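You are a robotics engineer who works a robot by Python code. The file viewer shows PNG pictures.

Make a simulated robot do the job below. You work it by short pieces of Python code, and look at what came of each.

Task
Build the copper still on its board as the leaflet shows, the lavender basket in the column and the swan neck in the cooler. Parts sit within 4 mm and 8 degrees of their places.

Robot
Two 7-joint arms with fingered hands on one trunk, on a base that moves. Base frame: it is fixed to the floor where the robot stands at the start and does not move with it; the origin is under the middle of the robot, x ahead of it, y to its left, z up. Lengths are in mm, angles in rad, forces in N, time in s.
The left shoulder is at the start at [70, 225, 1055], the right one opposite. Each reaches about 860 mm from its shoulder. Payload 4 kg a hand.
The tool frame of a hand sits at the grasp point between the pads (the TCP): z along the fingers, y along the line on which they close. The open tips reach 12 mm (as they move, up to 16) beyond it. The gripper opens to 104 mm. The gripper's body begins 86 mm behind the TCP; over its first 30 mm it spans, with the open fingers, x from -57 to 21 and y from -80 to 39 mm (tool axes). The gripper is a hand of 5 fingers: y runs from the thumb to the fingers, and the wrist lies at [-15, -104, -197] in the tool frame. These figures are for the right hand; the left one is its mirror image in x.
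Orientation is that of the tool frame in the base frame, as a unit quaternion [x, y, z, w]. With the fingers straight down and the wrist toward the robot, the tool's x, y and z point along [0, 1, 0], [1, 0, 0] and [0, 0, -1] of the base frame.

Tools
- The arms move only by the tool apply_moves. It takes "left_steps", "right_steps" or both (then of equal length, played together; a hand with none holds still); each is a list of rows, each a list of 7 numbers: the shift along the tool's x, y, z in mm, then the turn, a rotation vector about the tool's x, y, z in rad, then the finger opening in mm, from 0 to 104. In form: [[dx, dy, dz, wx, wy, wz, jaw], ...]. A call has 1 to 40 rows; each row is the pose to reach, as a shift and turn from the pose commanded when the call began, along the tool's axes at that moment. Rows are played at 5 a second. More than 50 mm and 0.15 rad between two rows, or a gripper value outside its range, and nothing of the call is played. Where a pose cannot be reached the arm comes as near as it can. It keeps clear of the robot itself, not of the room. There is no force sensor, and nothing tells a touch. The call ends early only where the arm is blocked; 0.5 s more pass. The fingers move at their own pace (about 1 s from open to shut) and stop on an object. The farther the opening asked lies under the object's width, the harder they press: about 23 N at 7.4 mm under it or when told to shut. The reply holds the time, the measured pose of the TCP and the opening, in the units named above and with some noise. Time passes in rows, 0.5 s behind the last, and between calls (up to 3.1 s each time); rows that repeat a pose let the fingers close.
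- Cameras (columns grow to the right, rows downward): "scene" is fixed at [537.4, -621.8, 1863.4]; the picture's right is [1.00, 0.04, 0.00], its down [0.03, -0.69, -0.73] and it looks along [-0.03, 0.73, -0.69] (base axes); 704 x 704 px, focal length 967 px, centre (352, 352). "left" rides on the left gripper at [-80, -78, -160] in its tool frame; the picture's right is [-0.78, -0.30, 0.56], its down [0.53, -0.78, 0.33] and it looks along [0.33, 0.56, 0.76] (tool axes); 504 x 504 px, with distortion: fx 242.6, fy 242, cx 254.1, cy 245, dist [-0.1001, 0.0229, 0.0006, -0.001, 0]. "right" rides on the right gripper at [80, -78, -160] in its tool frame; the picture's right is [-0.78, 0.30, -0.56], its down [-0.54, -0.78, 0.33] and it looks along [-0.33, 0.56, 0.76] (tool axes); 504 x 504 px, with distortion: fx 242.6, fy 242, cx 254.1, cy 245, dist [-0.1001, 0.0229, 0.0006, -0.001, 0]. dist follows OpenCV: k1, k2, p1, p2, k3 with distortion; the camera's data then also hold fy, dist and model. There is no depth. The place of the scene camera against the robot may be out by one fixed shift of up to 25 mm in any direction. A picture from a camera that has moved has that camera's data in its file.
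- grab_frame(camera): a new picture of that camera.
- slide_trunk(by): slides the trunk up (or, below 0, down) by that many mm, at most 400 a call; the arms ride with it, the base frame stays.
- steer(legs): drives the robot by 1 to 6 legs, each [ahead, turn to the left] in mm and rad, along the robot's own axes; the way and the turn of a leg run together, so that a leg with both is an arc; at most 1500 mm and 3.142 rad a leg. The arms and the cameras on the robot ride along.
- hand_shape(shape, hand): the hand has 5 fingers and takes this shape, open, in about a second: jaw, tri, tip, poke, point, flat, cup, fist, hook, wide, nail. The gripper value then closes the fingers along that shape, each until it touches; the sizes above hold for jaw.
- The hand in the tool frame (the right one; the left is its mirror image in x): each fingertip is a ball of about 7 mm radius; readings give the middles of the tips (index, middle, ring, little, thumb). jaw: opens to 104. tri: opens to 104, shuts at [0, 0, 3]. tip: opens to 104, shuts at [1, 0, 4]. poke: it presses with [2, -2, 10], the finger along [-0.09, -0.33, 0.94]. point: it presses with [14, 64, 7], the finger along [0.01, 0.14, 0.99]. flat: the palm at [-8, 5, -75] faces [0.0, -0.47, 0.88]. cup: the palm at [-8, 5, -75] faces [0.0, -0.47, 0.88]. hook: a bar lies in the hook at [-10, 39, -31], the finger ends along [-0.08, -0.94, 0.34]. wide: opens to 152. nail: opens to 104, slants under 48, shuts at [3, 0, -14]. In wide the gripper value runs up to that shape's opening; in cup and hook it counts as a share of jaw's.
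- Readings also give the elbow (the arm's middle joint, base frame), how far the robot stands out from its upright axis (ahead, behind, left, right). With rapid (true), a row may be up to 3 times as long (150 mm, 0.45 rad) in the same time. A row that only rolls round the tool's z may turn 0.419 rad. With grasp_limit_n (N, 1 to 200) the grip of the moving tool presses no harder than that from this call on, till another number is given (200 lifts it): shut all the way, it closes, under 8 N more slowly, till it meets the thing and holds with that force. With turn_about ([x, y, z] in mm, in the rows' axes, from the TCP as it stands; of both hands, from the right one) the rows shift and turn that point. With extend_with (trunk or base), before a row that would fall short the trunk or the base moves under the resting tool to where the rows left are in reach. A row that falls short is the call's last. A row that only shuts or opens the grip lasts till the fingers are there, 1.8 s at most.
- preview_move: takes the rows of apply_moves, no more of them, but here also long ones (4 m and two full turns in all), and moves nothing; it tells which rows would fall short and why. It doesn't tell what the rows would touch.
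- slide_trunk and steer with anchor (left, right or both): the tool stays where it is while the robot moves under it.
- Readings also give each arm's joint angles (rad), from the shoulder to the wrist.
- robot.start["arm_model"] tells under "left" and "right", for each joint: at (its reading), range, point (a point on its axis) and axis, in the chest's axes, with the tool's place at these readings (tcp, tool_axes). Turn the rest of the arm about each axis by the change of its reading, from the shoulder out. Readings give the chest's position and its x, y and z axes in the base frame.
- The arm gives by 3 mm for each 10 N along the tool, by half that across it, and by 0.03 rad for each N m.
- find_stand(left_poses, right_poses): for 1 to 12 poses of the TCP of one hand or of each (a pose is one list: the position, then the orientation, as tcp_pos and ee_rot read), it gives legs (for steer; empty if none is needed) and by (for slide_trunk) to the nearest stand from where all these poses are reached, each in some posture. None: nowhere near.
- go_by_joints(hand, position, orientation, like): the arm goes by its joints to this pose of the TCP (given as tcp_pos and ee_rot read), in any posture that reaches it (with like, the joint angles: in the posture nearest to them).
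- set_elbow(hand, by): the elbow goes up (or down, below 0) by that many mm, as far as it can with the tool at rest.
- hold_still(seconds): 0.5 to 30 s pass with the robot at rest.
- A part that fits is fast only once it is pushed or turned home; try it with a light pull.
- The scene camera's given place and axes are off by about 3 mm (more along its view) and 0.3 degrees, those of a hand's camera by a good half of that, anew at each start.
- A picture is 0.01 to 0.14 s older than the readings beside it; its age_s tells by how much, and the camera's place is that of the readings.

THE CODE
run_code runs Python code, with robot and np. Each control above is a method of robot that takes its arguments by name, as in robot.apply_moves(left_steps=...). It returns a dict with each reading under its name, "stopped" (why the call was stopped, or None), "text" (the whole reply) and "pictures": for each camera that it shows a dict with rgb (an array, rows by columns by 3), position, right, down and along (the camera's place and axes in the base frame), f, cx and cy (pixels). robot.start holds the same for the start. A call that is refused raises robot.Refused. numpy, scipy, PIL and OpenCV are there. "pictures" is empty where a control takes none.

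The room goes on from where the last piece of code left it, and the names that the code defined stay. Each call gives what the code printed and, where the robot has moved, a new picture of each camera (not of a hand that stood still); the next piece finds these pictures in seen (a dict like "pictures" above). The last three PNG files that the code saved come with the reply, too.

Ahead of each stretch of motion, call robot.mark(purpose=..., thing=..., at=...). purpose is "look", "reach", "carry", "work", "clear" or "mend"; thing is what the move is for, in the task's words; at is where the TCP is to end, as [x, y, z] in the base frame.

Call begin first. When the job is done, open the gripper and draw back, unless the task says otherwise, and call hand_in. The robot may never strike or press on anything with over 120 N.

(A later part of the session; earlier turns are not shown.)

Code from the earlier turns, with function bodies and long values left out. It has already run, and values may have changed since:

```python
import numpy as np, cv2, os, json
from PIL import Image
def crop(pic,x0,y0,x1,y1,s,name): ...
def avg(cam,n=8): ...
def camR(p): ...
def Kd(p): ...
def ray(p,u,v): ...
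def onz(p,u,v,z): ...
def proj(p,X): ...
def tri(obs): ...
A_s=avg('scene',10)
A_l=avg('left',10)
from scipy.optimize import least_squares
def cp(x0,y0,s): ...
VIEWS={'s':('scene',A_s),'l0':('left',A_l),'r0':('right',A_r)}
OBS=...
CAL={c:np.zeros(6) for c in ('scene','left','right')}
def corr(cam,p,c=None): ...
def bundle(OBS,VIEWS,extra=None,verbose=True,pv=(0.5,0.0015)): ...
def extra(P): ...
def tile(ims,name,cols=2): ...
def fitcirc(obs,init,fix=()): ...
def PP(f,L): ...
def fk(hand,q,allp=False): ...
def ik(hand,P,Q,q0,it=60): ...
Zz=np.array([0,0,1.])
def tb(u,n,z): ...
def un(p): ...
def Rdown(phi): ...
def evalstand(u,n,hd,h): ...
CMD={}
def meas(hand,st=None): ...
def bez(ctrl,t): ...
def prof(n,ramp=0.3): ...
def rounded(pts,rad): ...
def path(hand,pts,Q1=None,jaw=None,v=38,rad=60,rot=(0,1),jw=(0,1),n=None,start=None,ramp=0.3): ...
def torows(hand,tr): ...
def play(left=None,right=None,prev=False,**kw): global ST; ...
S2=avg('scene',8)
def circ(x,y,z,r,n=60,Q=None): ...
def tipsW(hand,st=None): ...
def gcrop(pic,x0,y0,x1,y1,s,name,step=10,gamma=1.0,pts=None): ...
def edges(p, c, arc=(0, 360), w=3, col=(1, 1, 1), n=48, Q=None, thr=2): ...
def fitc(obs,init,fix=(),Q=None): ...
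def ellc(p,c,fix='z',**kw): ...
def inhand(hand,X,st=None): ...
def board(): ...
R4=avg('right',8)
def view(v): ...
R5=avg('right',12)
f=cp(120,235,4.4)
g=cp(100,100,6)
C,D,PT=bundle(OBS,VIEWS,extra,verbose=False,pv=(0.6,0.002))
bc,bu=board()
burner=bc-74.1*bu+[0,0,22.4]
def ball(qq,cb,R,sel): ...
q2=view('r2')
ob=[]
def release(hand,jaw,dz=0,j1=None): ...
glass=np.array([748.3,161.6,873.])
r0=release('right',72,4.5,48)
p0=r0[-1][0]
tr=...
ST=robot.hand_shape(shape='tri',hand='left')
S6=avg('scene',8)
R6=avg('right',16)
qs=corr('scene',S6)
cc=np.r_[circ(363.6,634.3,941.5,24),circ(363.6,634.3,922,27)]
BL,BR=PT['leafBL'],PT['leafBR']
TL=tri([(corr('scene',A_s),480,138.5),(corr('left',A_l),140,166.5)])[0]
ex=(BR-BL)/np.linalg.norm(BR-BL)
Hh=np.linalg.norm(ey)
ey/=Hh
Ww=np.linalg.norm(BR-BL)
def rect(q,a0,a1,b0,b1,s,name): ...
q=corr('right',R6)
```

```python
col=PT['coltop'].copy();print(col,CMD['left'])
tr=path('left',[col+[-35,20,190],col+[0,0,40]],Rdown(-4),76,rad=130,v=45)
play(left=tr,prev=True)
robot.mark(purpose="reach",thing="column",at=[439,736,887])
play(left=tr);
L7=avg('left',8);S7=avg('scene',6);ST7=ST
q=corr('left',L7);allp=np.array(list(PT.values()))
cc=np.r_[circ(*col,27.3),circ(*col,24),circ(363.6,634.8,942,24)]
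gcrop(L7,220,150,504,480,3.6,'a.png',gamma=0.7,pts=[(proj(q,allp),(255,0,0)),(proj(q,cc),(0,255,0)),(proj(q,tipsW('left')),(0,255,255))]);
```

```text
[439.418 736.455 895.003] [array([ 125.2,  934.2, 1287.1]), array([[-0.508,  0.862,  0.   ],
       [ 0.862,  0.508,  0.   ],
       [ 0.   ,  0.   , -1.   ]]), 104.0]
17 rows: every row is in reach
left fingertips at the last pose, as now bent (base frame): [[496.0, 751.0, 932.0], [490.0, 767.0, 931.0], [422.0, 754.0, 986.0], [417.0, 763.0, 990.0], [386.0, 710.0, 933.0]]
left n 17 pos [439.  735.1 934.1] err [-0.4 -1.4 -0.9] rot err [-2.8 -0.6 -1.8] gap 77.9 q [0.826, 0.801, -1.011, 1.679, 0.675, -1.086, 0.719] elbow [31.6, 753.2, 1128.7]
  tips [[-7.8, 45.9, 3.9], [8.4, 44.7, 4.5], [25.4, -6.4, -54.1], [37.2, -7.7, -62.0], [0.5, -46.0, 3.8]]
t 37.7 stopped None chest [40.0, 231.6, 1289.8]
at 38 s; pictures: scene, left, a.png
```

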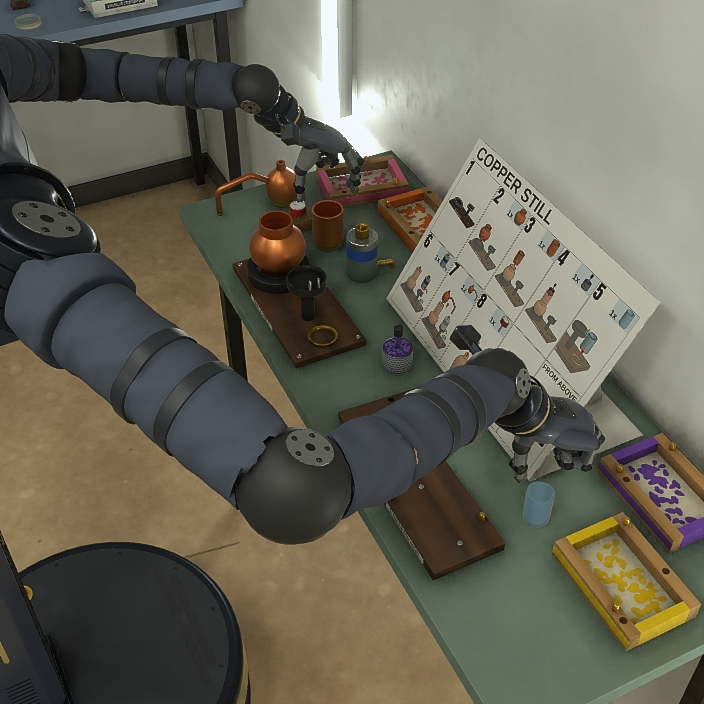

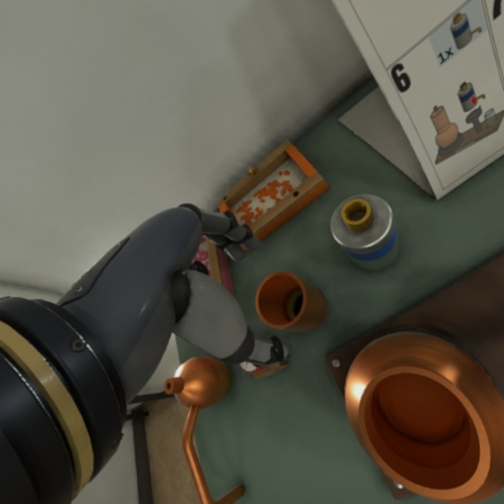

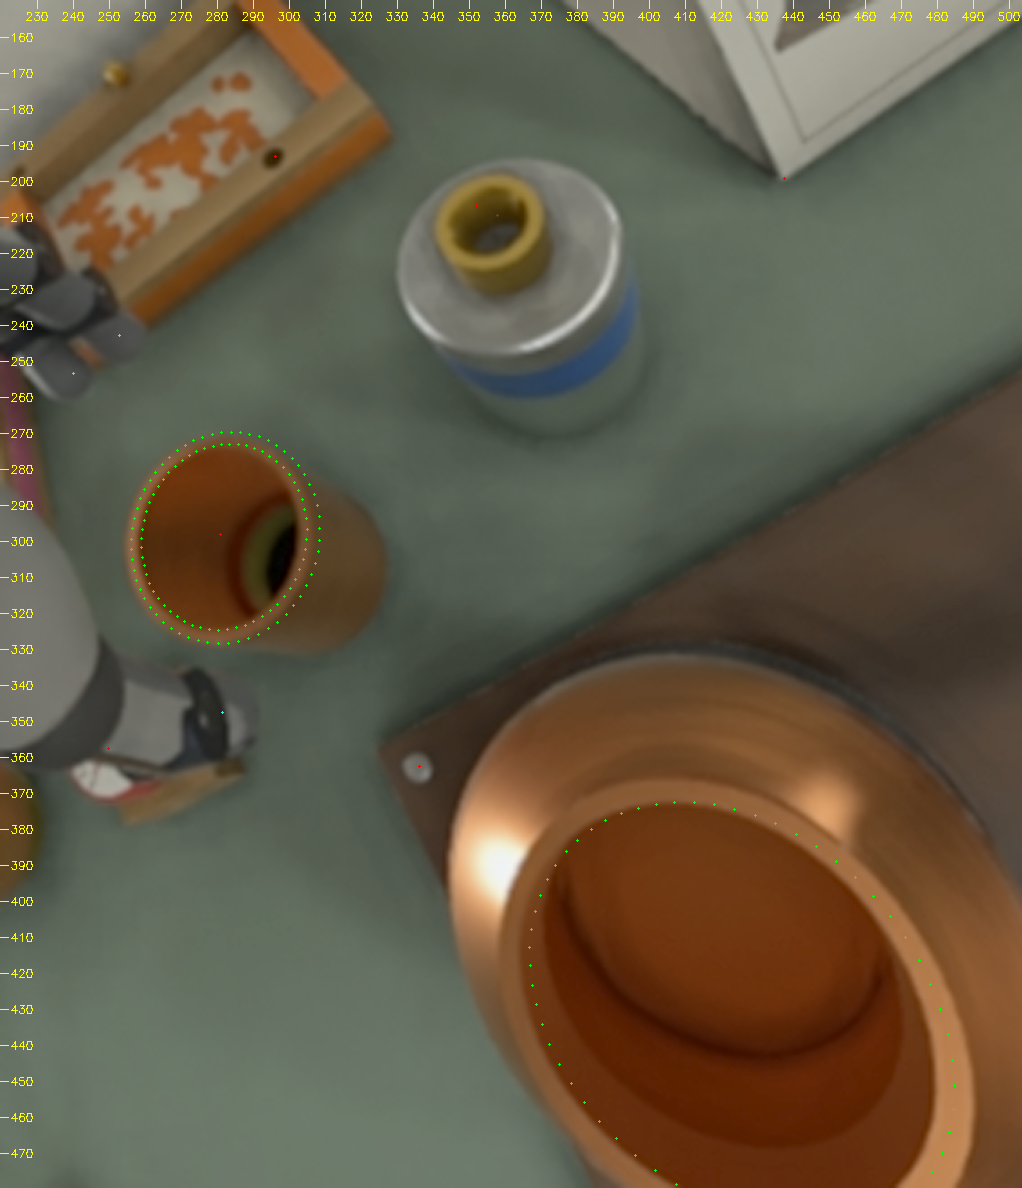

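```python
VIEWS['l7']=('left',L7);f=cp(220,150,3.6)
for n,a in dict(scD=(418,768),ohole=(273,158),leafBL=(783,181)).items(): OBS[n]['l7']=f(*a)
OBS['headtop']['l7']=(170.0,385.3)
q=corr('left',L7)
OBS['coltop']['l7'],c2=ellc(q,[*col,24],col=(0,1,0),w=2.5);print(c2)
for v in('s','l1'): OBS['coltop'][v],c2=ellc(view(v),[*col,24],col=(0,1,0),w=2);print(c2)
uv,c2=ellc(q,[363.6,634.8,942,23.2],col=(0,1,0),w=5,n=90);print(c2)
OBS['potrim2']={'l7':uv,'s':ellc(corr('scene',S6),[363.6,634.3,941.5,24],col=(0,1,0),w=2.5)[0]}
OBS['coolsock']['l7'],c2=ellc(q,[*(PT['coolsock']+[-1,1,0]),8.5],col=(1,1,0),w=3);print(c2)
C,D,PT=bundle(OBS,VIEWS,extra,verbose=False,pv=(0.6,0.002));CAL.update(C);print(C,D['l7'])
for k in('potrim2','potrim','coltop','coolsock','headtop','thermo','knob','scD','ring'):print(k,PT[k])
q=view('l7')
print('col inner',ellc(q,[*PT['coltop'],24],col=(0,1,0),w=2.5)[1],'outer',ellc(q,[*PT['coltop'],27],col=(-1,0,1),w=2.5,arc=(300,480))[1])
print('pot inner',ellc(q,[*PT['potrim2'],23.2],col=(0,1,0),w=3)[1])
gcrop(L7,150,355,260,504,7,'a.png',gamma=0.7,pts=[(proj(q,np.array(list(PT.values()))),(255,0,0))])
gcrop(L7,245,260,340,340,11,'b.png',gamma=0.55);
```

```text
(array([438.96, 738.2 , 895.  ,  23.64]), 0.07, 48)
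(array([439.08, 736.5 , 895.  ,  23.37]), 0.09, 48)
(array([439.53, 737.36, 895.  ,  23.03]), 0.08, 48)
(array([363.54, 636.34, 942.  ,  23.87]), 0.08, 82)
(array([500.01, 658.87, 917.07,   8.35]), 0.18, 48)
{'scene': array([ 5.112,  9.01 , 13.   , -0.003, -0.   ,  0.   ]), 'left': array([-0.169, -0.643, -2.13 ,  0.001,  0.001, -0.001]), 'right': array([-1.452,  1.177, -0.434, -0.001, -0.002, -0.002])} [ 0.127 -0.37  -0.486  0.    -0.001  0.001]
potrim2 [363.187 635.795 941.765]
potrim [699.506   0.662 908.169]
coltop [438.947 738.527 894.27 ]
coolsock [500.678 658.347 916.23 ]
headtop [347.081 865.79  903.425]
thermo [382.655 787.883 866.045]
knob [561.917 441.15  896.156]
scD [382.141 705.004 835.024]
ring [446.208 481.483 837.873]
col inner (array([439.02, 738.71, 894.27,  23.85]), 0.09, 48) outer (array([438.58, 738.68, 894.27,  27.44]), 0.09, 48)
pot inner (array([363.18, 635.8 , 941.77,  24.03]), 0.07, 47)
at 38 s; pictures: a.png, b.png
```

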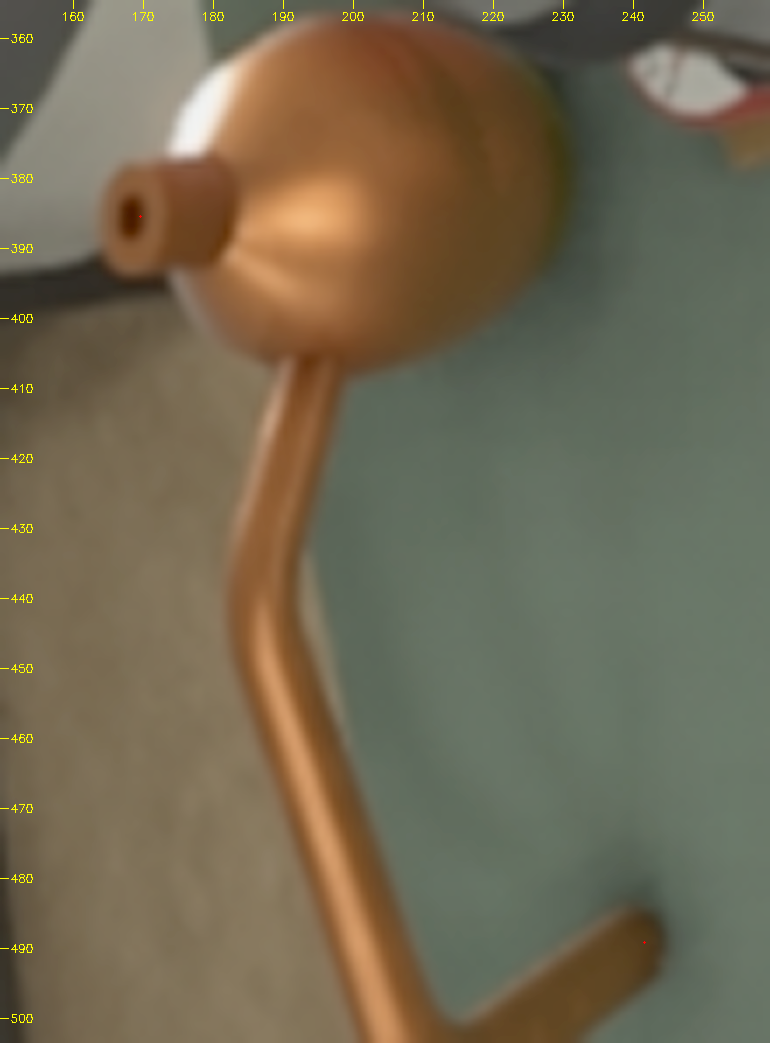

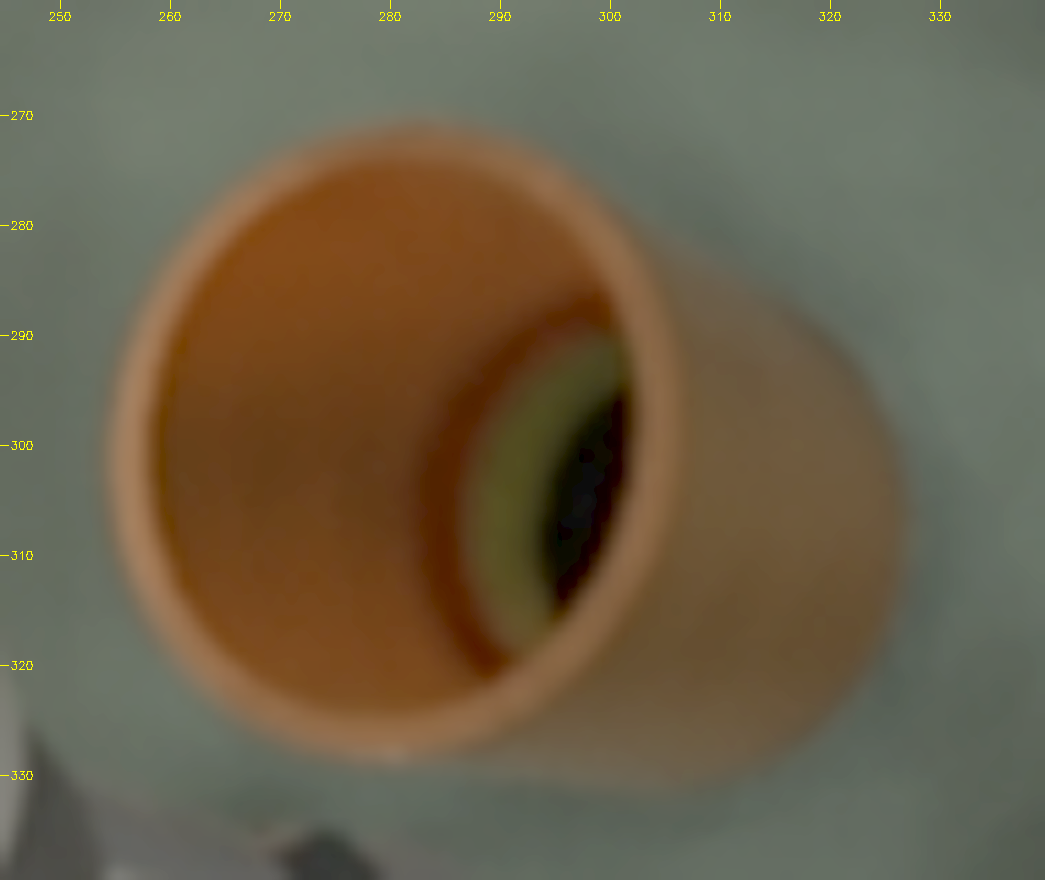

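```python
OBS['headtop']['l7']=(168.3,385.6)
col=np.array([438.9,738.6,894.3])
tr=path('left',[col+[0.2,0.6,-8]],None,68,v=18)
tr.append([tr[-1][0],tr[-1][1],0])
play(left=tr);
L8=avg('left',6);S8=avg('scene',6);ST8=ST
q=corr('left',L8);qs=corr('scene',S8)
cc=np.r_[circ(*col,27.3),circ(*col,24),circ(col[0],col[1],836,27.3),circ(col[0],col[1],822,21.5)]
tile([gcrop(L8,205,235,335,345,5,None,gamma=0.7,pts=[(proj(q,cc),(0,255,0))]),gcrop(S8,295,180,360,258,7,None,gamma=0.7,pts=[(proj(qs,cc),(0,255,0))])],'a.png')
```

```text
left n 5 pos [438.5 737.6 885.7] err [-0.6 -1.6 -0.6] rot err [-2.8 -0.6 -1.8] gap 43.1 q [0.757, 0.764, -1.028, 1.587, 0.614, -0.981, 0.716] elbow [32.1, 738.9, 1112.9]
  tips [[-9.6, 29.1, 4.4], [8.9, 27.6, 4.3], [24.4, -6.8, -59.7], [36.1, -6.5, -65.5], [-0.4, -32.3, 3.3]]
t 40.6 stopped None chest [40.0, 231.6, 1289.8]
at 41 s; pictures: scene, left, a.png
```

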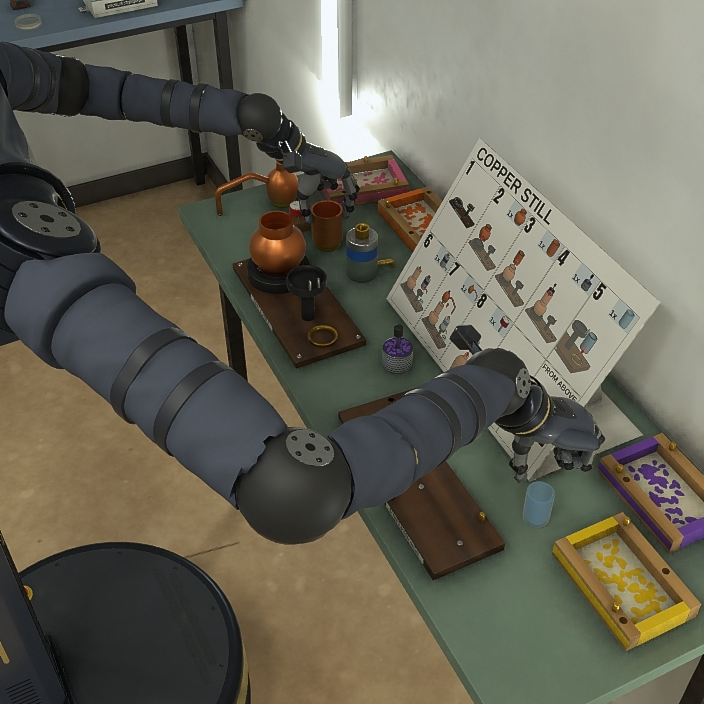

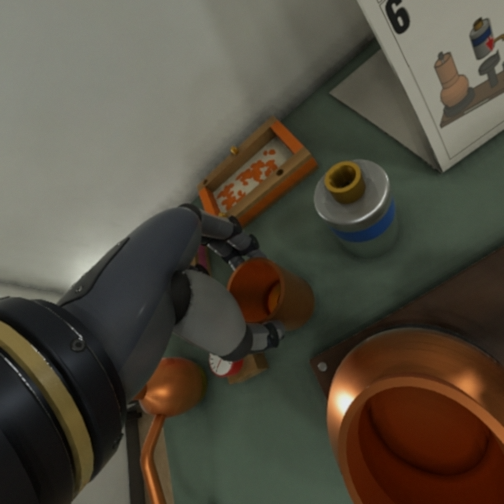

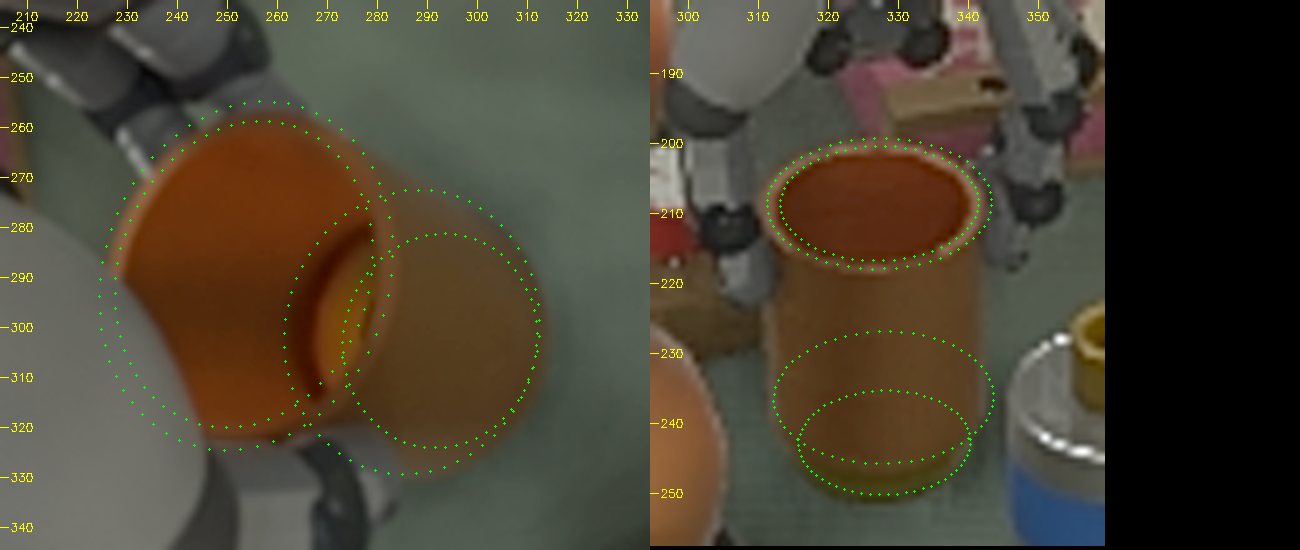

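```python
pr=PT['potrim2'].copy();p0=CMD['left'][0]
goal=np.r_[pr[:2]+[1.6,1.8],1018.5]
tr=path('left',[np.r_[p0[:2],1065],np.r_[goal[:2],1065],goal],Rdown(-8),0,rad=[70,45],v=36)
play(left=tr,prev=True)
robot.mark(purpose="carry",thing="column",at=[364,637,992])
play(left=tr);
L9=avg('left',8);S9=avg('scene',8);ST9=ST
q=corr('left',L9);qs=corr('scene',S9)
P,Q=meas('left');c=P+Q@[0,-1.8,-8.6];print(c)
cc=np.r_[circ(*c,24),circ(c[0],c[1],c[2]-58,27.3),circ(c[0],c[1],c[2]-72,21.5)];c2=circ(*pr,24)
gcrop(L9,205,235,355,375,7,'a.png',gamma=0.7,pts=[(proj(q,cc),(0,255,0)),(proj(q,c2),(0,255,255))])
gcrop(S9,240,150,310,245,11,'b.png',gamma=0.7,step=5,pts=[(proj(qs,cc),(0,255,0)),(proj(qs,c2),(0,255,255))]);
```

```text
12 rows: every row is in reach
left fingertips at the last pose, as now bent (base frame): [[395.0, 637.0, 1015.0], [388.0, 654.0, 1015.0], [350.0, 657.0, 1079.0], [346.0, 667.0, 1085.0], [335.0, 624.0, 1016.0]]
left n 12 pos [ 365.2  636.3 1018.1] err [ 0.4 -1.3 -0.4] rot err [-1.6  1.1 -1.3] gap 41.4 q [0.846, 0.941, -0.988, 2.208, 0.707, -1.382, 0.93] elbow [-3.2, 765.5, 1157.0]
  tips [[-9.6, 29.1, 4.4], [10.5, 28.5, 3.7], [25.4, -5.3, -64.7], [36.3, -6.2, -70.3], [-0.4, -32.3, 3.3]]
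t 43.6 stopped None chest [40.1, 231.8, 1290.3]
[ 363.524  635.683 1026.703]
at 44 s; pictures: scene, left, a.png, b.png
```

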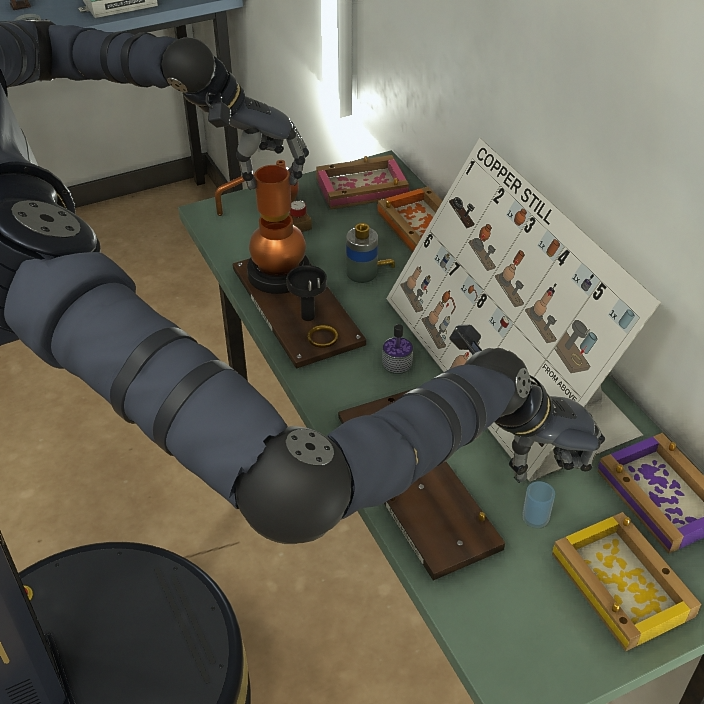

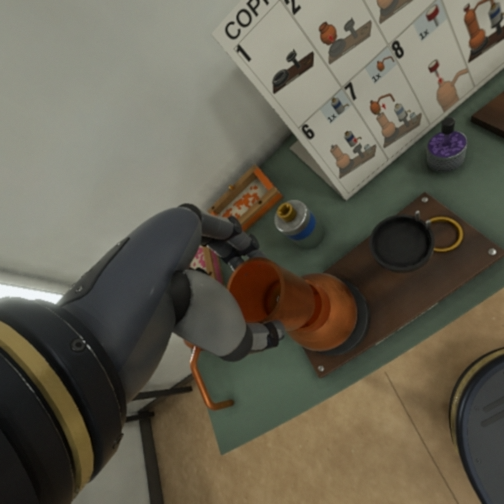

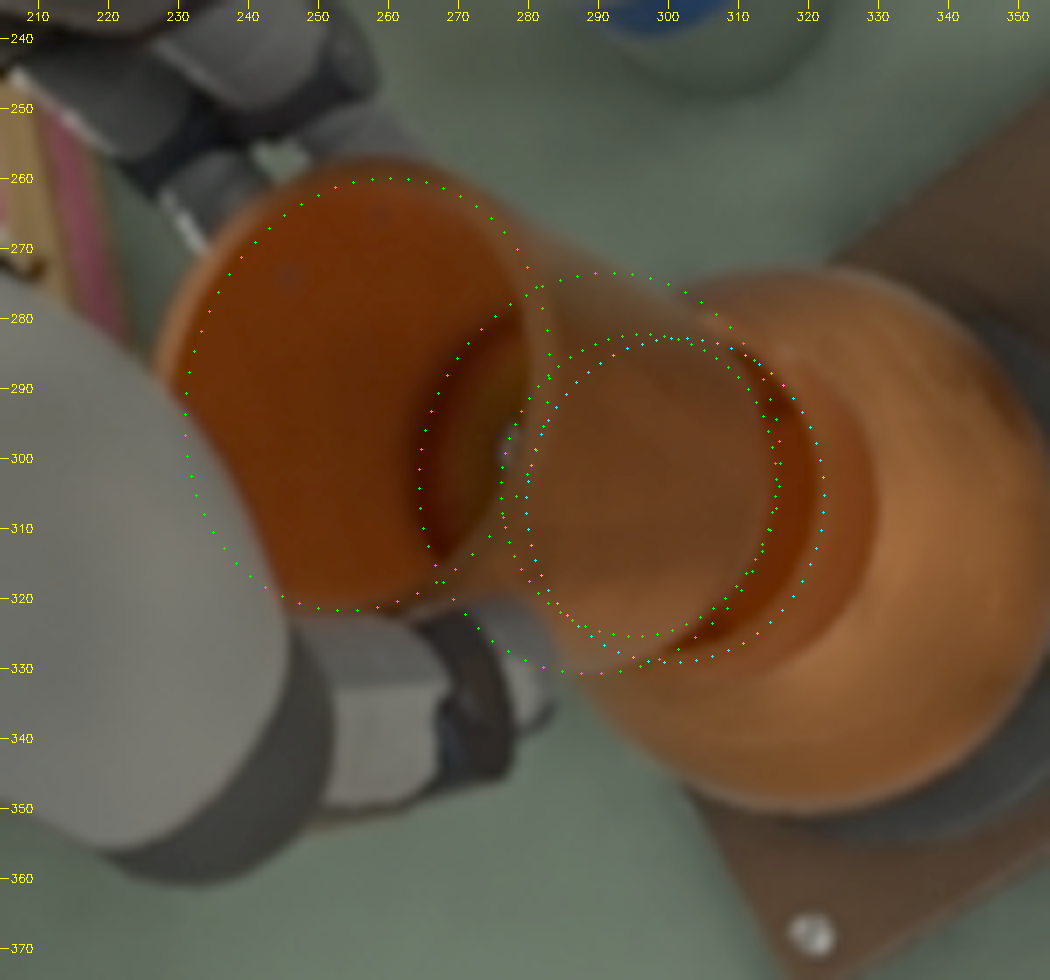

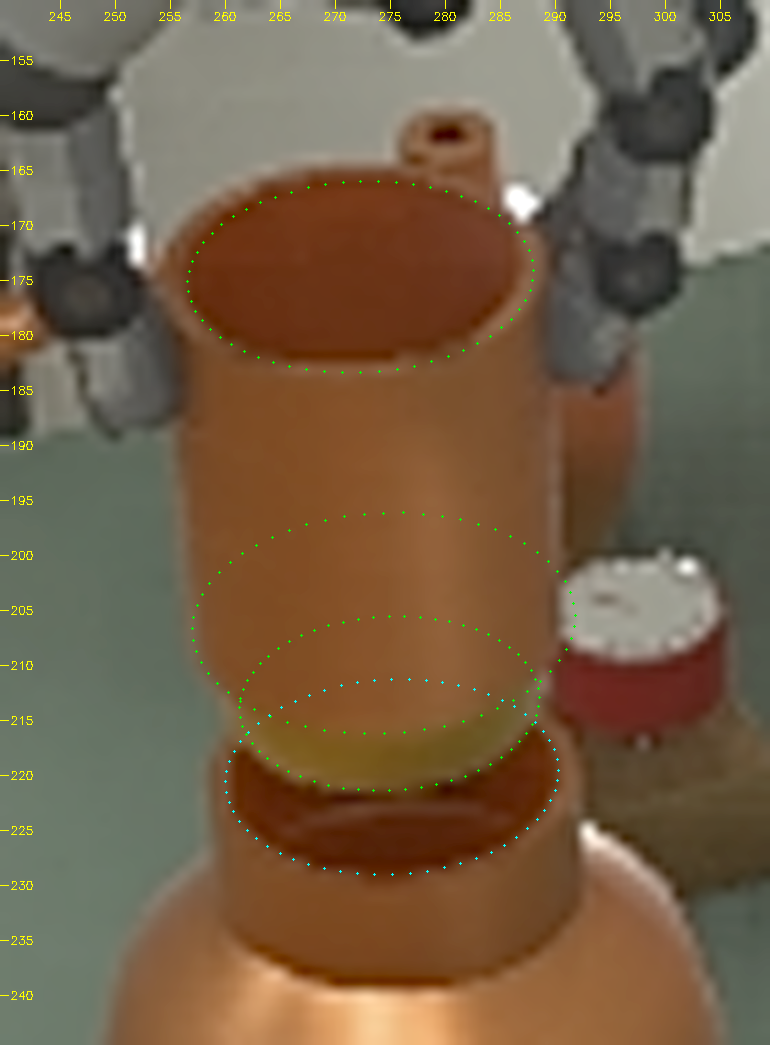

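```python
def resect(cam,p,pts,pv=(0.7,0.002),verbose=True):
    # small pose correction of one picture from known points [(X,uv)]
    X=np.array([a for a,b in pts]);U=np.array([b for a,b in pts])
    def res(d):
        d=d*np.array([1,1,1,1e-3,1e-3,1e-3])
        return np.r_[((proj(corr(cam,p,CAL[cam]+d),X)-U)/0.3).ravel(),d/np.array([pv[0]]*3+[pv[1]]*3)]
    s=least_squares(res,np.zeros(6),loss='soft_l1');d=s.x*np.array([1,1,1,1e-3,1e-3,1e-3])
    if verbose: print('resect',s.x,np.round(s.fun[:-6]*0.3,1))
    return corr(cam,p,CAL[cam]+d)
def blob(p,uv,r=5,sign=1):
    im=p['rgb'].astype(float)[...,2];c=np.array(uv,float)
    for _ in range(4):
        ys,xs=np.mgrid[int(c[1])-r-2:int(c[1])+r+4,int(c[0])-r-2:int(c[0])+r+4];ok=(xs>=0)&(ys>=0)&(xs<im.shape[1])&(ys<im.shape[0]);xs,ys=xs[ok],ys[ok]
        d=np.hypot(xs-c[0],ys-c[1]);v=sign*im[ys,xs];bg=np.median(v[(d>r)&(d<r+2)]);w=np.clip(v-bg,0,None)*(d<=r)
        w=np.clip(w,0,0.45*w.max());w=np.clip(w-0.3*w.max(),0,None)
        c=np.array([(w*xs).sum(),(w*ys).sum()])/w.sum()
    return c
def autoview(cam,p,names,**kw):
    q=corr(cam,p);pts=[]
    for n in names:
        uv=proj(q,PT[n])[0];rr=int(round(4.2*q['f']/((PT[n]-q['position'])@q['along'])+1.5))
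        pts.append((PT[n],blob(p,uv,rr)))
    return pts
pts=autoview('left',L9,['scA','scB','scC'])
q=corr('left',L9);pts.append((PT['coolsock'],ellc(q,[*PT['coolsock'],8.4],col=(1,1,0),w=2.5)[0]))
q=resect('left',L9,pts)
c=np.array([362.7,636.5,1026.7])
e1=edges(q,[*c,24],col=(0,1,0.5),w=3,n=90,thr=1.5);e1=[p for p in e1 if p[1]<315 and (p[0]>246 or p[1]<288)]
e2=edges(qs,[*c,24],col=(0,1,0.5),w=2,n=90)
ct=fitc([(q,e1),(qs,e2)],[*c,24]);print('col top',ct);ct=ct[0]
e1=[p for p in edges(q,[ct[0],ct[1],ct[2]-58,27.4],col=(0,-1,0),w=2.5,n=120,thr=3) if p[0]>303]
print('body bottom L',fitc([(q,e1)],[ct[0],ct[1],ct[2]-58,27.4],'zr'))
e2=[p for p in edges(qs,[ct[0],ct[1],ct[2]-72,21.5],col=(0,-1,0),w=2,n=120,thr=3) if p[1]>214]
print('spigot bottom S',fitc([(qs,e2)],[ct[0],ct[1],ct[2]-72,21.5],'zr'))
e1=[p for p in edges(q,[*pr,24],col=(0,1,0),w=2.5,n=120,thr=3) if p[0]>311]
print('pot L',fitc([(q,e1)],[*pr,24],'zr'))
e2=[p for p in edges(qs,[*pr,24],col=(0,1,0),w=2,n=120,thr=3) if p[1]>219]
print('pot S',fitc([(qs,e2)],[*pr,24],'zr'))
e2=[p for p in edges(view('s'),[438.9,738.6,822.3,21.5],col=(-1,0,1),w=2,n=120,thr=2) if p[1]>245]
print('ref spigot on table',fitc([(view('s'),e2)],[438.9,738.6,822.3,21.5],'zr'))
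```

```text
resect [ 0.28   0.183  0.191 -1.975 -0.232 -2.789] [-0.4 -0.2  0.2  0.1  0.4  0.2 -0.1 -0. ]
col top (array([ 362.22,  637.36, 1027.59,   24.21]), 0.31, 126)
body bottom L (array([362.13, 636.7 , 969.59,  27.4 ]), 0.38, 31)
spigot bottom S (array([362.87, 633.97, 955.59,  21.5 ]), 0.12, 48)
pot L (array([364.19, 636.36, 941.77,  24.  ]), 0.07, 39)
pot S (array([363.35, 635.8 , 941.77,  24.  ]), 0.1, 65)
ref spigot on table (array([438.89, 736.2 , 822.3 ,  21.5 ]), 0.05, 48)
at 44 s; pictures: none, as the robot has not moved
```

```python
p0=CMD['left'][0]
tr=path('left',[p0+[1.0,-0.6,-8],p0+[1.0,-0.6,-29.5]],None,0,v=9,rad=6)
play(left=tr);
L10=avg('left',8);S10=avg('scene',8)
qs=corr('scene',S10)
print(ellc(qs,[363.2,635.8,1000,24],col=(0,1,0.5),w=2.5))
tile([gcrop(L10,205,235,355,375,5,None,gamma=0.7),gcrop(S10,240,160,310,250,8,None,gamma=0.7,step=5)],'a.png')
```

```text
left n 5 pos [365.8 635.5 993.5] err [ 0.  -1.5  4.5] rot err [-2.3 -3.3 -1.3] gap 41.4 q [0.794, 0.93, -1.014, 2.18, 0.637, -1.328, 0.937] elbow [-7.4, 763.2, 1148.4]
  tips [[-9.6, 29.1, 4.4], [10.5, 28.5, 3.7], [25.4, -5.3, -64.7], [36.3, -6.2, -70.3], [-0.4, -32.3, 3.3]]
t 45.1 stopped None chest [38.2, 231.5, 1289.6]
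(array([273.576, 188.29 ]), (array([ 363.68,  638.42, 1000.  ,   23.76]), 0.12, 46))
at 45 s; pictures: scene, left, a.png
```

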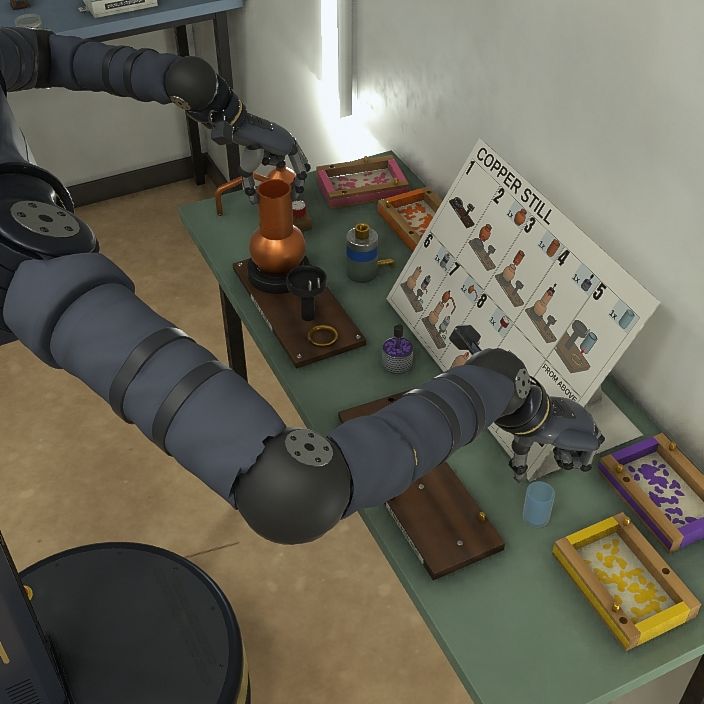

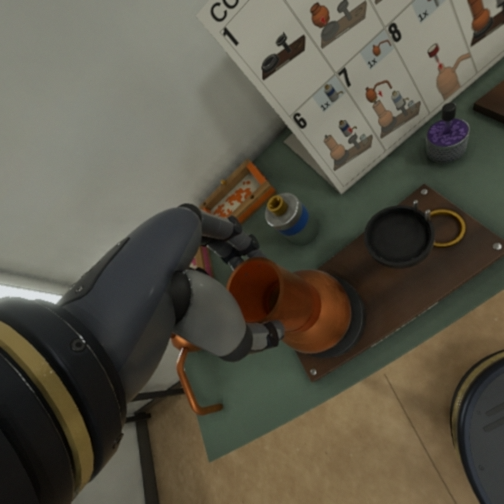

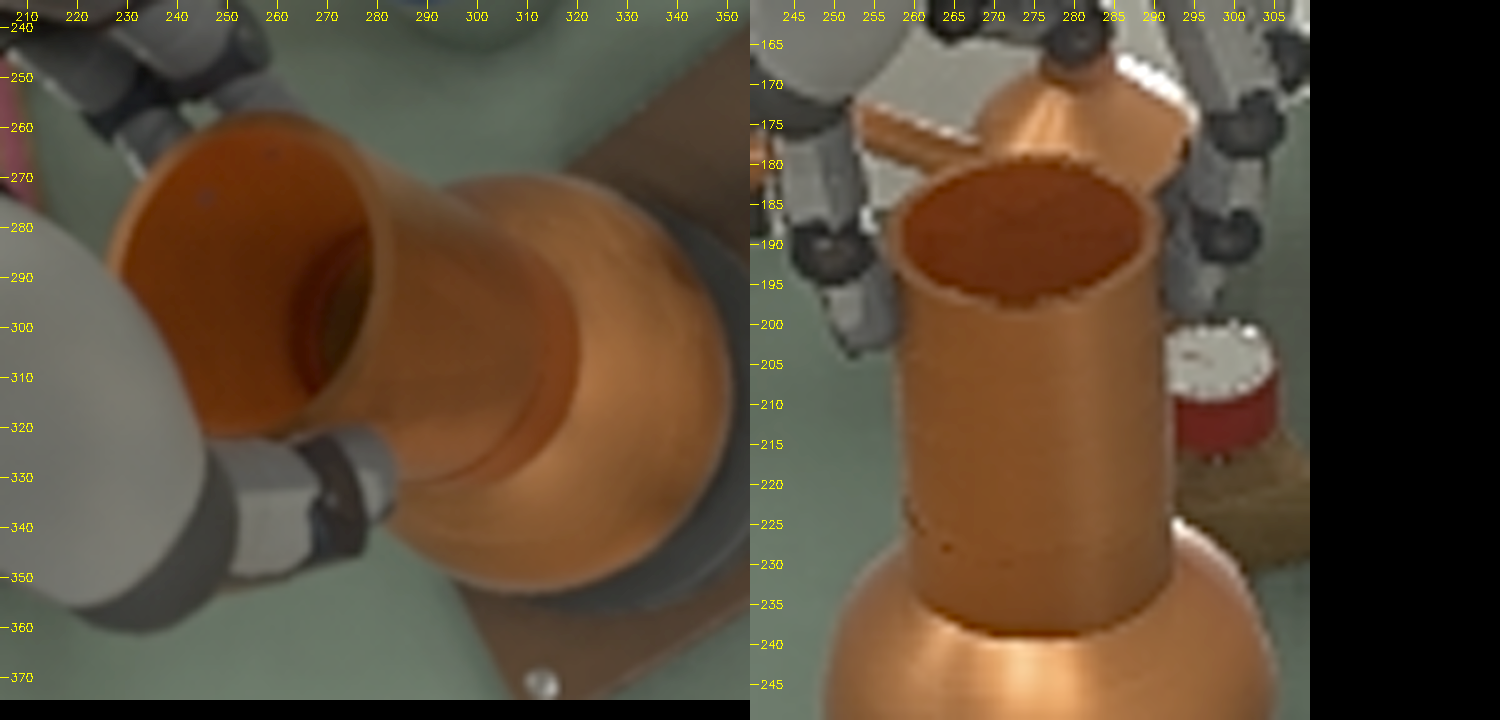

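```python
kn=PT['knob'].copy();print(kn)
r0=release('left',72,4.5,48);p0=r0[-1][0]
tr=r0+path('left',[p0+[0,0,85],np.r_[kn[:2]+[-12,12],1050],kn+[0.3,1.3,35]],Rdown(-24),34,rad=[50,70],v=42,rot=(0.15,0.9),jw=(0.3,0.85),start=r0[-1])
play(left=tr,prev=True)
robot.mark(purpose="reach",thing="lavender basket",at=[562,441,893])
play(left=tr);
L11=avg('left',8);S11=avg('scene',8);ST11=ST
q=corr('left',L11);qs=corr('scene',S11);allp=np.array(list(PT.values()))
cc=np.r_[circ(*kn,6.5,30),circ(kn[0],kn[1],855.5,22.4),circ(kn[0],kn[1],822,22.4)]
gcrop(L11,215,215,504,504,3.6,'a.png',gamma=0.7,pts=[(proj(q,allp),(255,0,0)),(proj(q,cc),(0,255,0)),(proj(q,tipsW('left')),(0,255,255))]);
```

```text
[561.917 441.15  896.156]
16 rows: every row is in reach
left fingertips at the last pose, as now bent (base frame): [[592.0, 433.0, 927.0], [589.0, 452.0, 927.0], [555.0, 465.0, 996.0], [553.0, 476.0, 1001.0], [530.0, 438.0, 928.0]]
left n 16 pos [561.6 439.6 932.6] err [-0.6 -2.8  1.4] rot err [-1.5  1.4  3.2] gap 32.4 q [0.97, 0.159, -1.281, 1.494, 0.504, -1.215, 0.824] elbow [204.9, 628.7, 1106.7]
  tips [[-8.7, 24.6, 4.5], [8.3, 24.5, 3.4], [24.8, -7.1, -54.3], [36.1, -7.6, -61.3], [-0.6, -24.7, 3.4]]
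t 49.4 stopped None chest [39.4, 232.0, 1288.0]
at 49 s; pictures: scene, left, a.png
```

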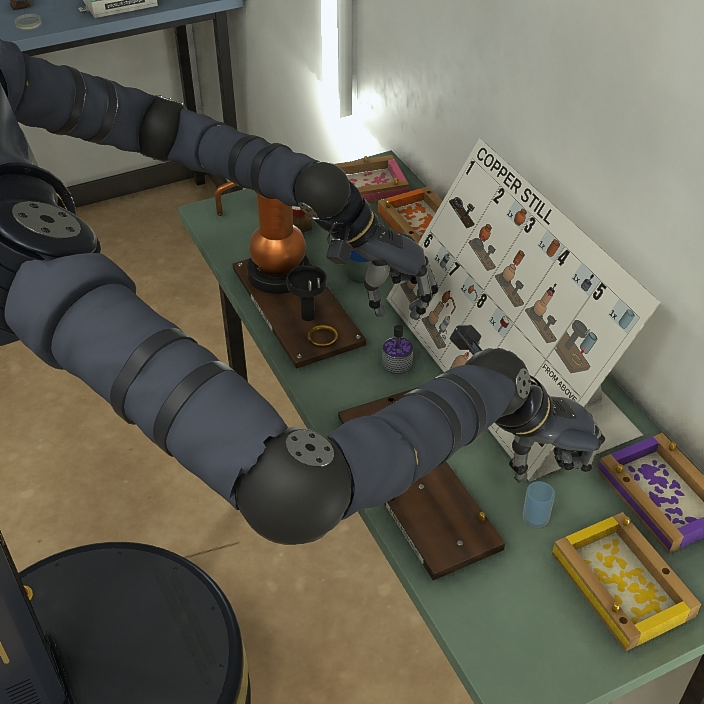

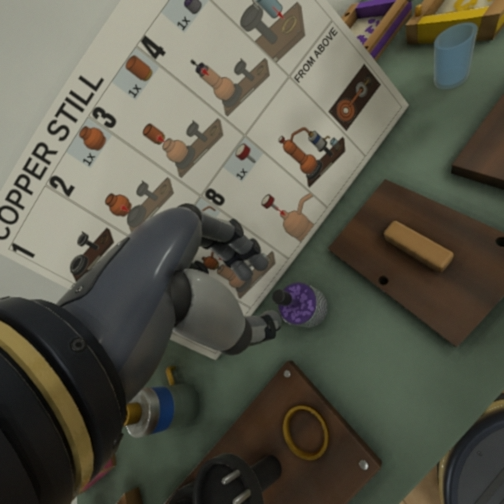

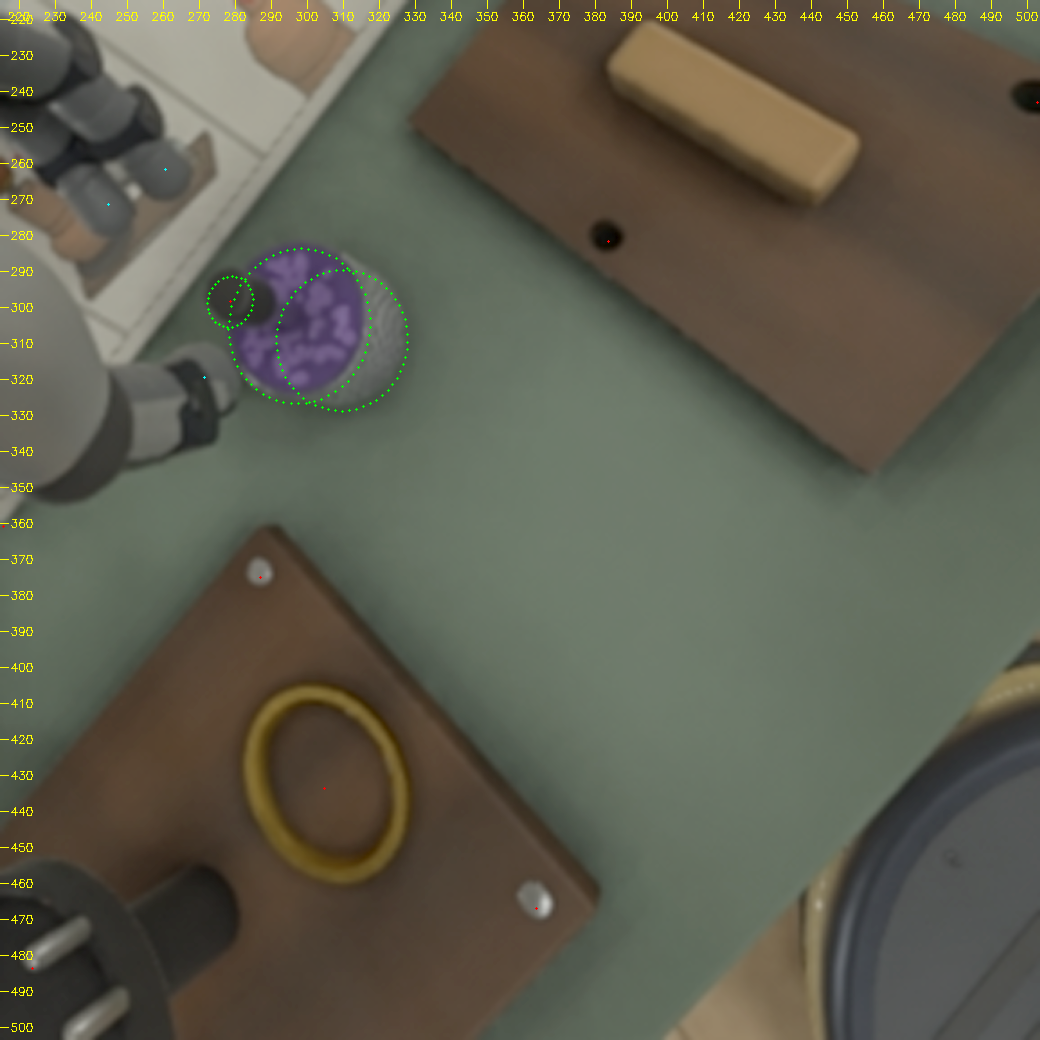

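```python
VIEWS['l11']=('left',L11);f=cp(215,215,3.6)
for n,a in dict(scA=(535,900),scB=(259,571),h1=(606,236),pin2=(34,962),knob=(229,296)).items(): OBS[n]['l11']=f(*a)
C,D,PT=bundle(OBS,VIEWS,extra,verbose=False,pv=(0.6,0.002));CAL.update(C);print(C,D['l11'])
for k in('knob','potrim2','ring','scA','scB','pin1','pin2'):print(k,PT[k])
q=view('l11');kn=PT['knob'].copy()
ob=[(view(v),edges(view(v),[kn[0],kn[1],856,21.5],col=(-.5,1,-.5),w=3)) for v in('s','l0','l11','r1')]
bt=fitc(ob,[kn[0],kn[1],856,21.5]);print('lavender top',bt)
xy=(kn[:2]+bt[0][:2])/2;print(xy)
off=np.array([-0.4,-1.9,0.3])   # the left hand's usual lag behind its aim
tr=path('left',[np.r_[xy,kn[2]-3.2]-off],None,28,v=16)
tr.append([tr[-1][0],tr[-1][1],0])
play(left=tr,grasp_limit_n=10);
L12=avg('left',6);S12=avg('scene',6);ST12=ST
q=corr('left',L12);qs=corr('scene',S12)
cc=np.r_[circ(*kn,6.5,30),circ(*xy,856,22.4),circ(*xy,822,22.4)]
tile([gcrop(L12,215,245,325,335,6,None,gamma=0.7,pts=[(proj(q,cc),(0,255,0))]),gcrop(S12,368,305,428,378,8,None,gamma=0.7,pts=[(proj(qs,cc),(0,255,0))])],'a.png')
```

```text
{'scene': array([ 5.594,  9.641, 13.004, -0.002, -0.   , -0.   ]), 'left': array([-0.328, -0.499, -1.985,  0.001,  0.002, -0.002]), 'right': array([-1.375,  1.223, -0.452, -0.001, -0.001, -0.002])} [-0.118  0.364 -0.277 -0.002  0.001  0.001]
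knob [562.304 441.139 896.174]
potrim2 [363.53  635.774 941.672]
ring [446.484 481.483 837.78 ]
scA [413.991 437.25  834.951]
scB [501.856 484.988 834.847]
pin1 [428.05  500.991 929.655]
pin2 [440.403 507.378 929.496]
lavender top (array([563.19, 441.33, 855.84,  21.39]), 0.15, 182)
[562.747 441.235]
left n 5 pos [562.3 439.5 892.3] err [-0.8 -3.6 -0.4] rot err [-1.5  1.4  3.2] gap 6.2 q [0.923, 0.148, -1.318, 1.417, 0.459, -1.122, 0.833] elbow [199.2, 618.2, 1095.7]
  tips [[-9.2, 7.5, 4.5], [9.6, 9.0, 4.1], [25.3, -6.9, -59.3], [36.4, -8.3, -66.5], [0.0, -12.6, 1.9]]
t 52.3 stopped None chest [39.4, 232.2, 1288.9]
at 52 s; pictures: scene, left, a.png
```

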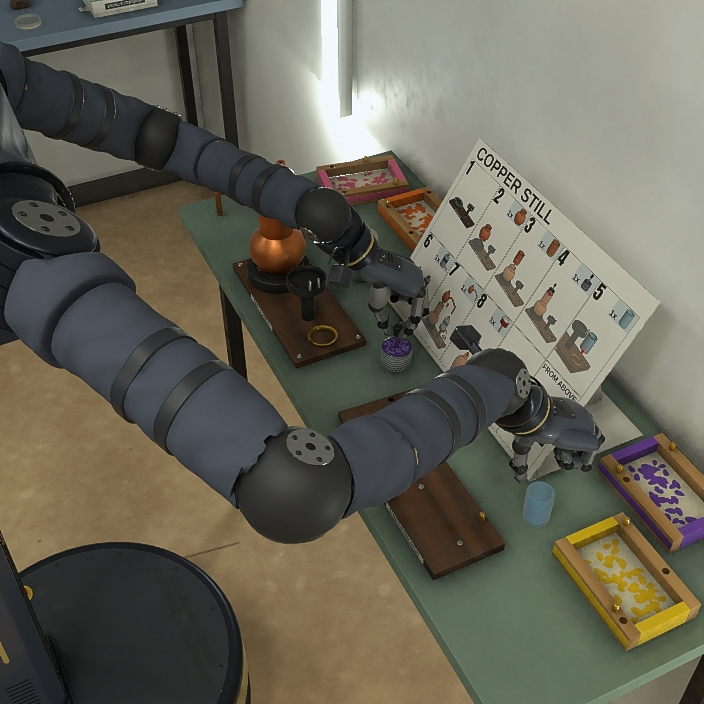

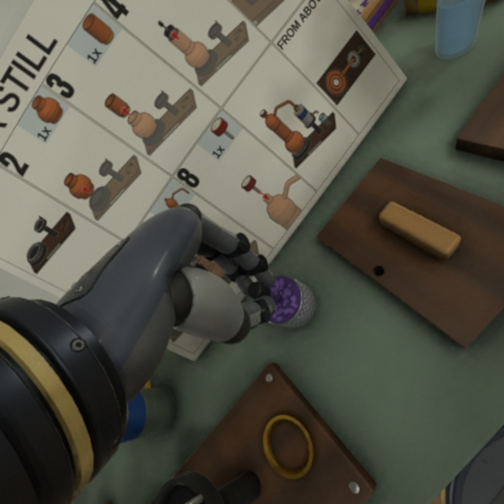

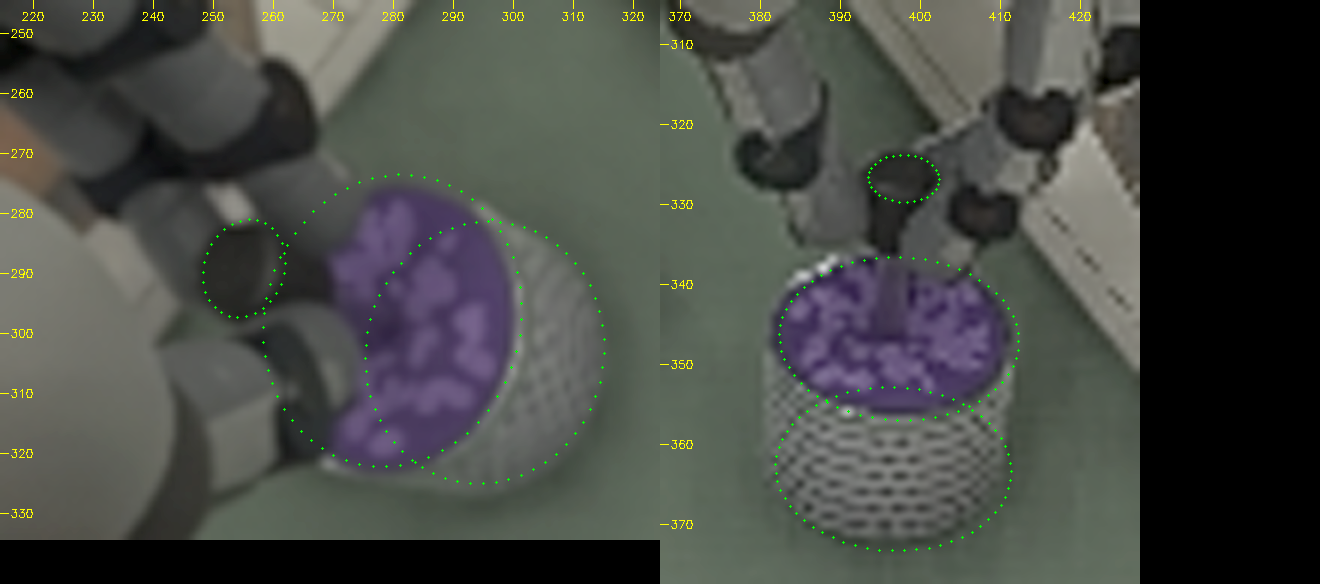

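```python
ct=np.array([363.8,636.2,1002.]);p0=CMD['left'][0]
goal=np.r_[ct[:2]+[1.8,2.2],1085]
tr=path('left',[np.r_[p0[:2],1130],np.r_[goal[:2],1130],goal],Rdown(-14),0,rad=[150,42],v=36)
print([ (round(np.linalg.norm((p-ct)[:2])),round(p[2]-70)) for p,_,_ in tr])
play(left=tr,prev=True)
robot.mark(purpose="carry",thing="lavender basket",at=[365,637,1016])
play(left=tr);
L13=avg('left',10);S13=avg('scene',10);ST13=ST
q=corr('left',L13);qs=corr('scene',S13)
P,Q=meas('left');c=P+Q@[0,-1.2,36];print(c)
cc=np.r_[circ(*c,22.4),circ(c[0],c[1],c[2]-34,22.4)];c2=circ(*ct,24)
gcrop(L13,235,255,345,355,9,'a.png',gamma=0.7,pts=[(proj(q,cc),(0,255,0)),(proj(q,c2),(0,255,255))])
gcrop(S13,240,125,305,210,12,'b.png',gamma=0.7,step=5,pts=[(proj(qs,cc),(0,255,0)),(proj(qs,c2),(0,255,255))]);
```

```text
[(278, 827), (278, 836), (278, 853), (278, 878), (278, 909), (275, 944), (268, 979), (253, 1010), (228, 1035), (197, 1051), (163, 1059), (127, 1060), (92, 1060), (57, 1060), (26, 1058), (7, 1044), (3, 1028), (3, 1020), (3, 1015)]
19 rows: every row is in reach
left fingertips at the last pose, as now bent (base frame): [[375.0, 629.0, 1081.0], [372.0, 647.0, 1081.0], [353.0, 659.0, 1145.0], [349.0, 669.0, 1151.0], [354.0, 633.0, 1083.0]]
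left n 19 pos [ 364.5  635.8 1084.6] err [-1.1 -2.6 -0.4] rot err [-4.  -1.9 -6.6] gap 5.9 q [0.929, 0.925, -0.836, 2.222, 0.916, -1.485, 0.771] elbow [8.7, 769.9, 1172.6]
  tips [[-8.1, 7.8, 4.1], [9.6, 9.0, 4.1], [24.7, -4.0, -66.3], [37.6, -4.7, -71.2], [-0.7, -11.6, 3.0]]
t 56.6 stopped None chest [39.2, 232.8, 1285.6]
[ 363.406  635.36  1048.599]
at 57 s; pictures: scene, left, a.png, b.png
```

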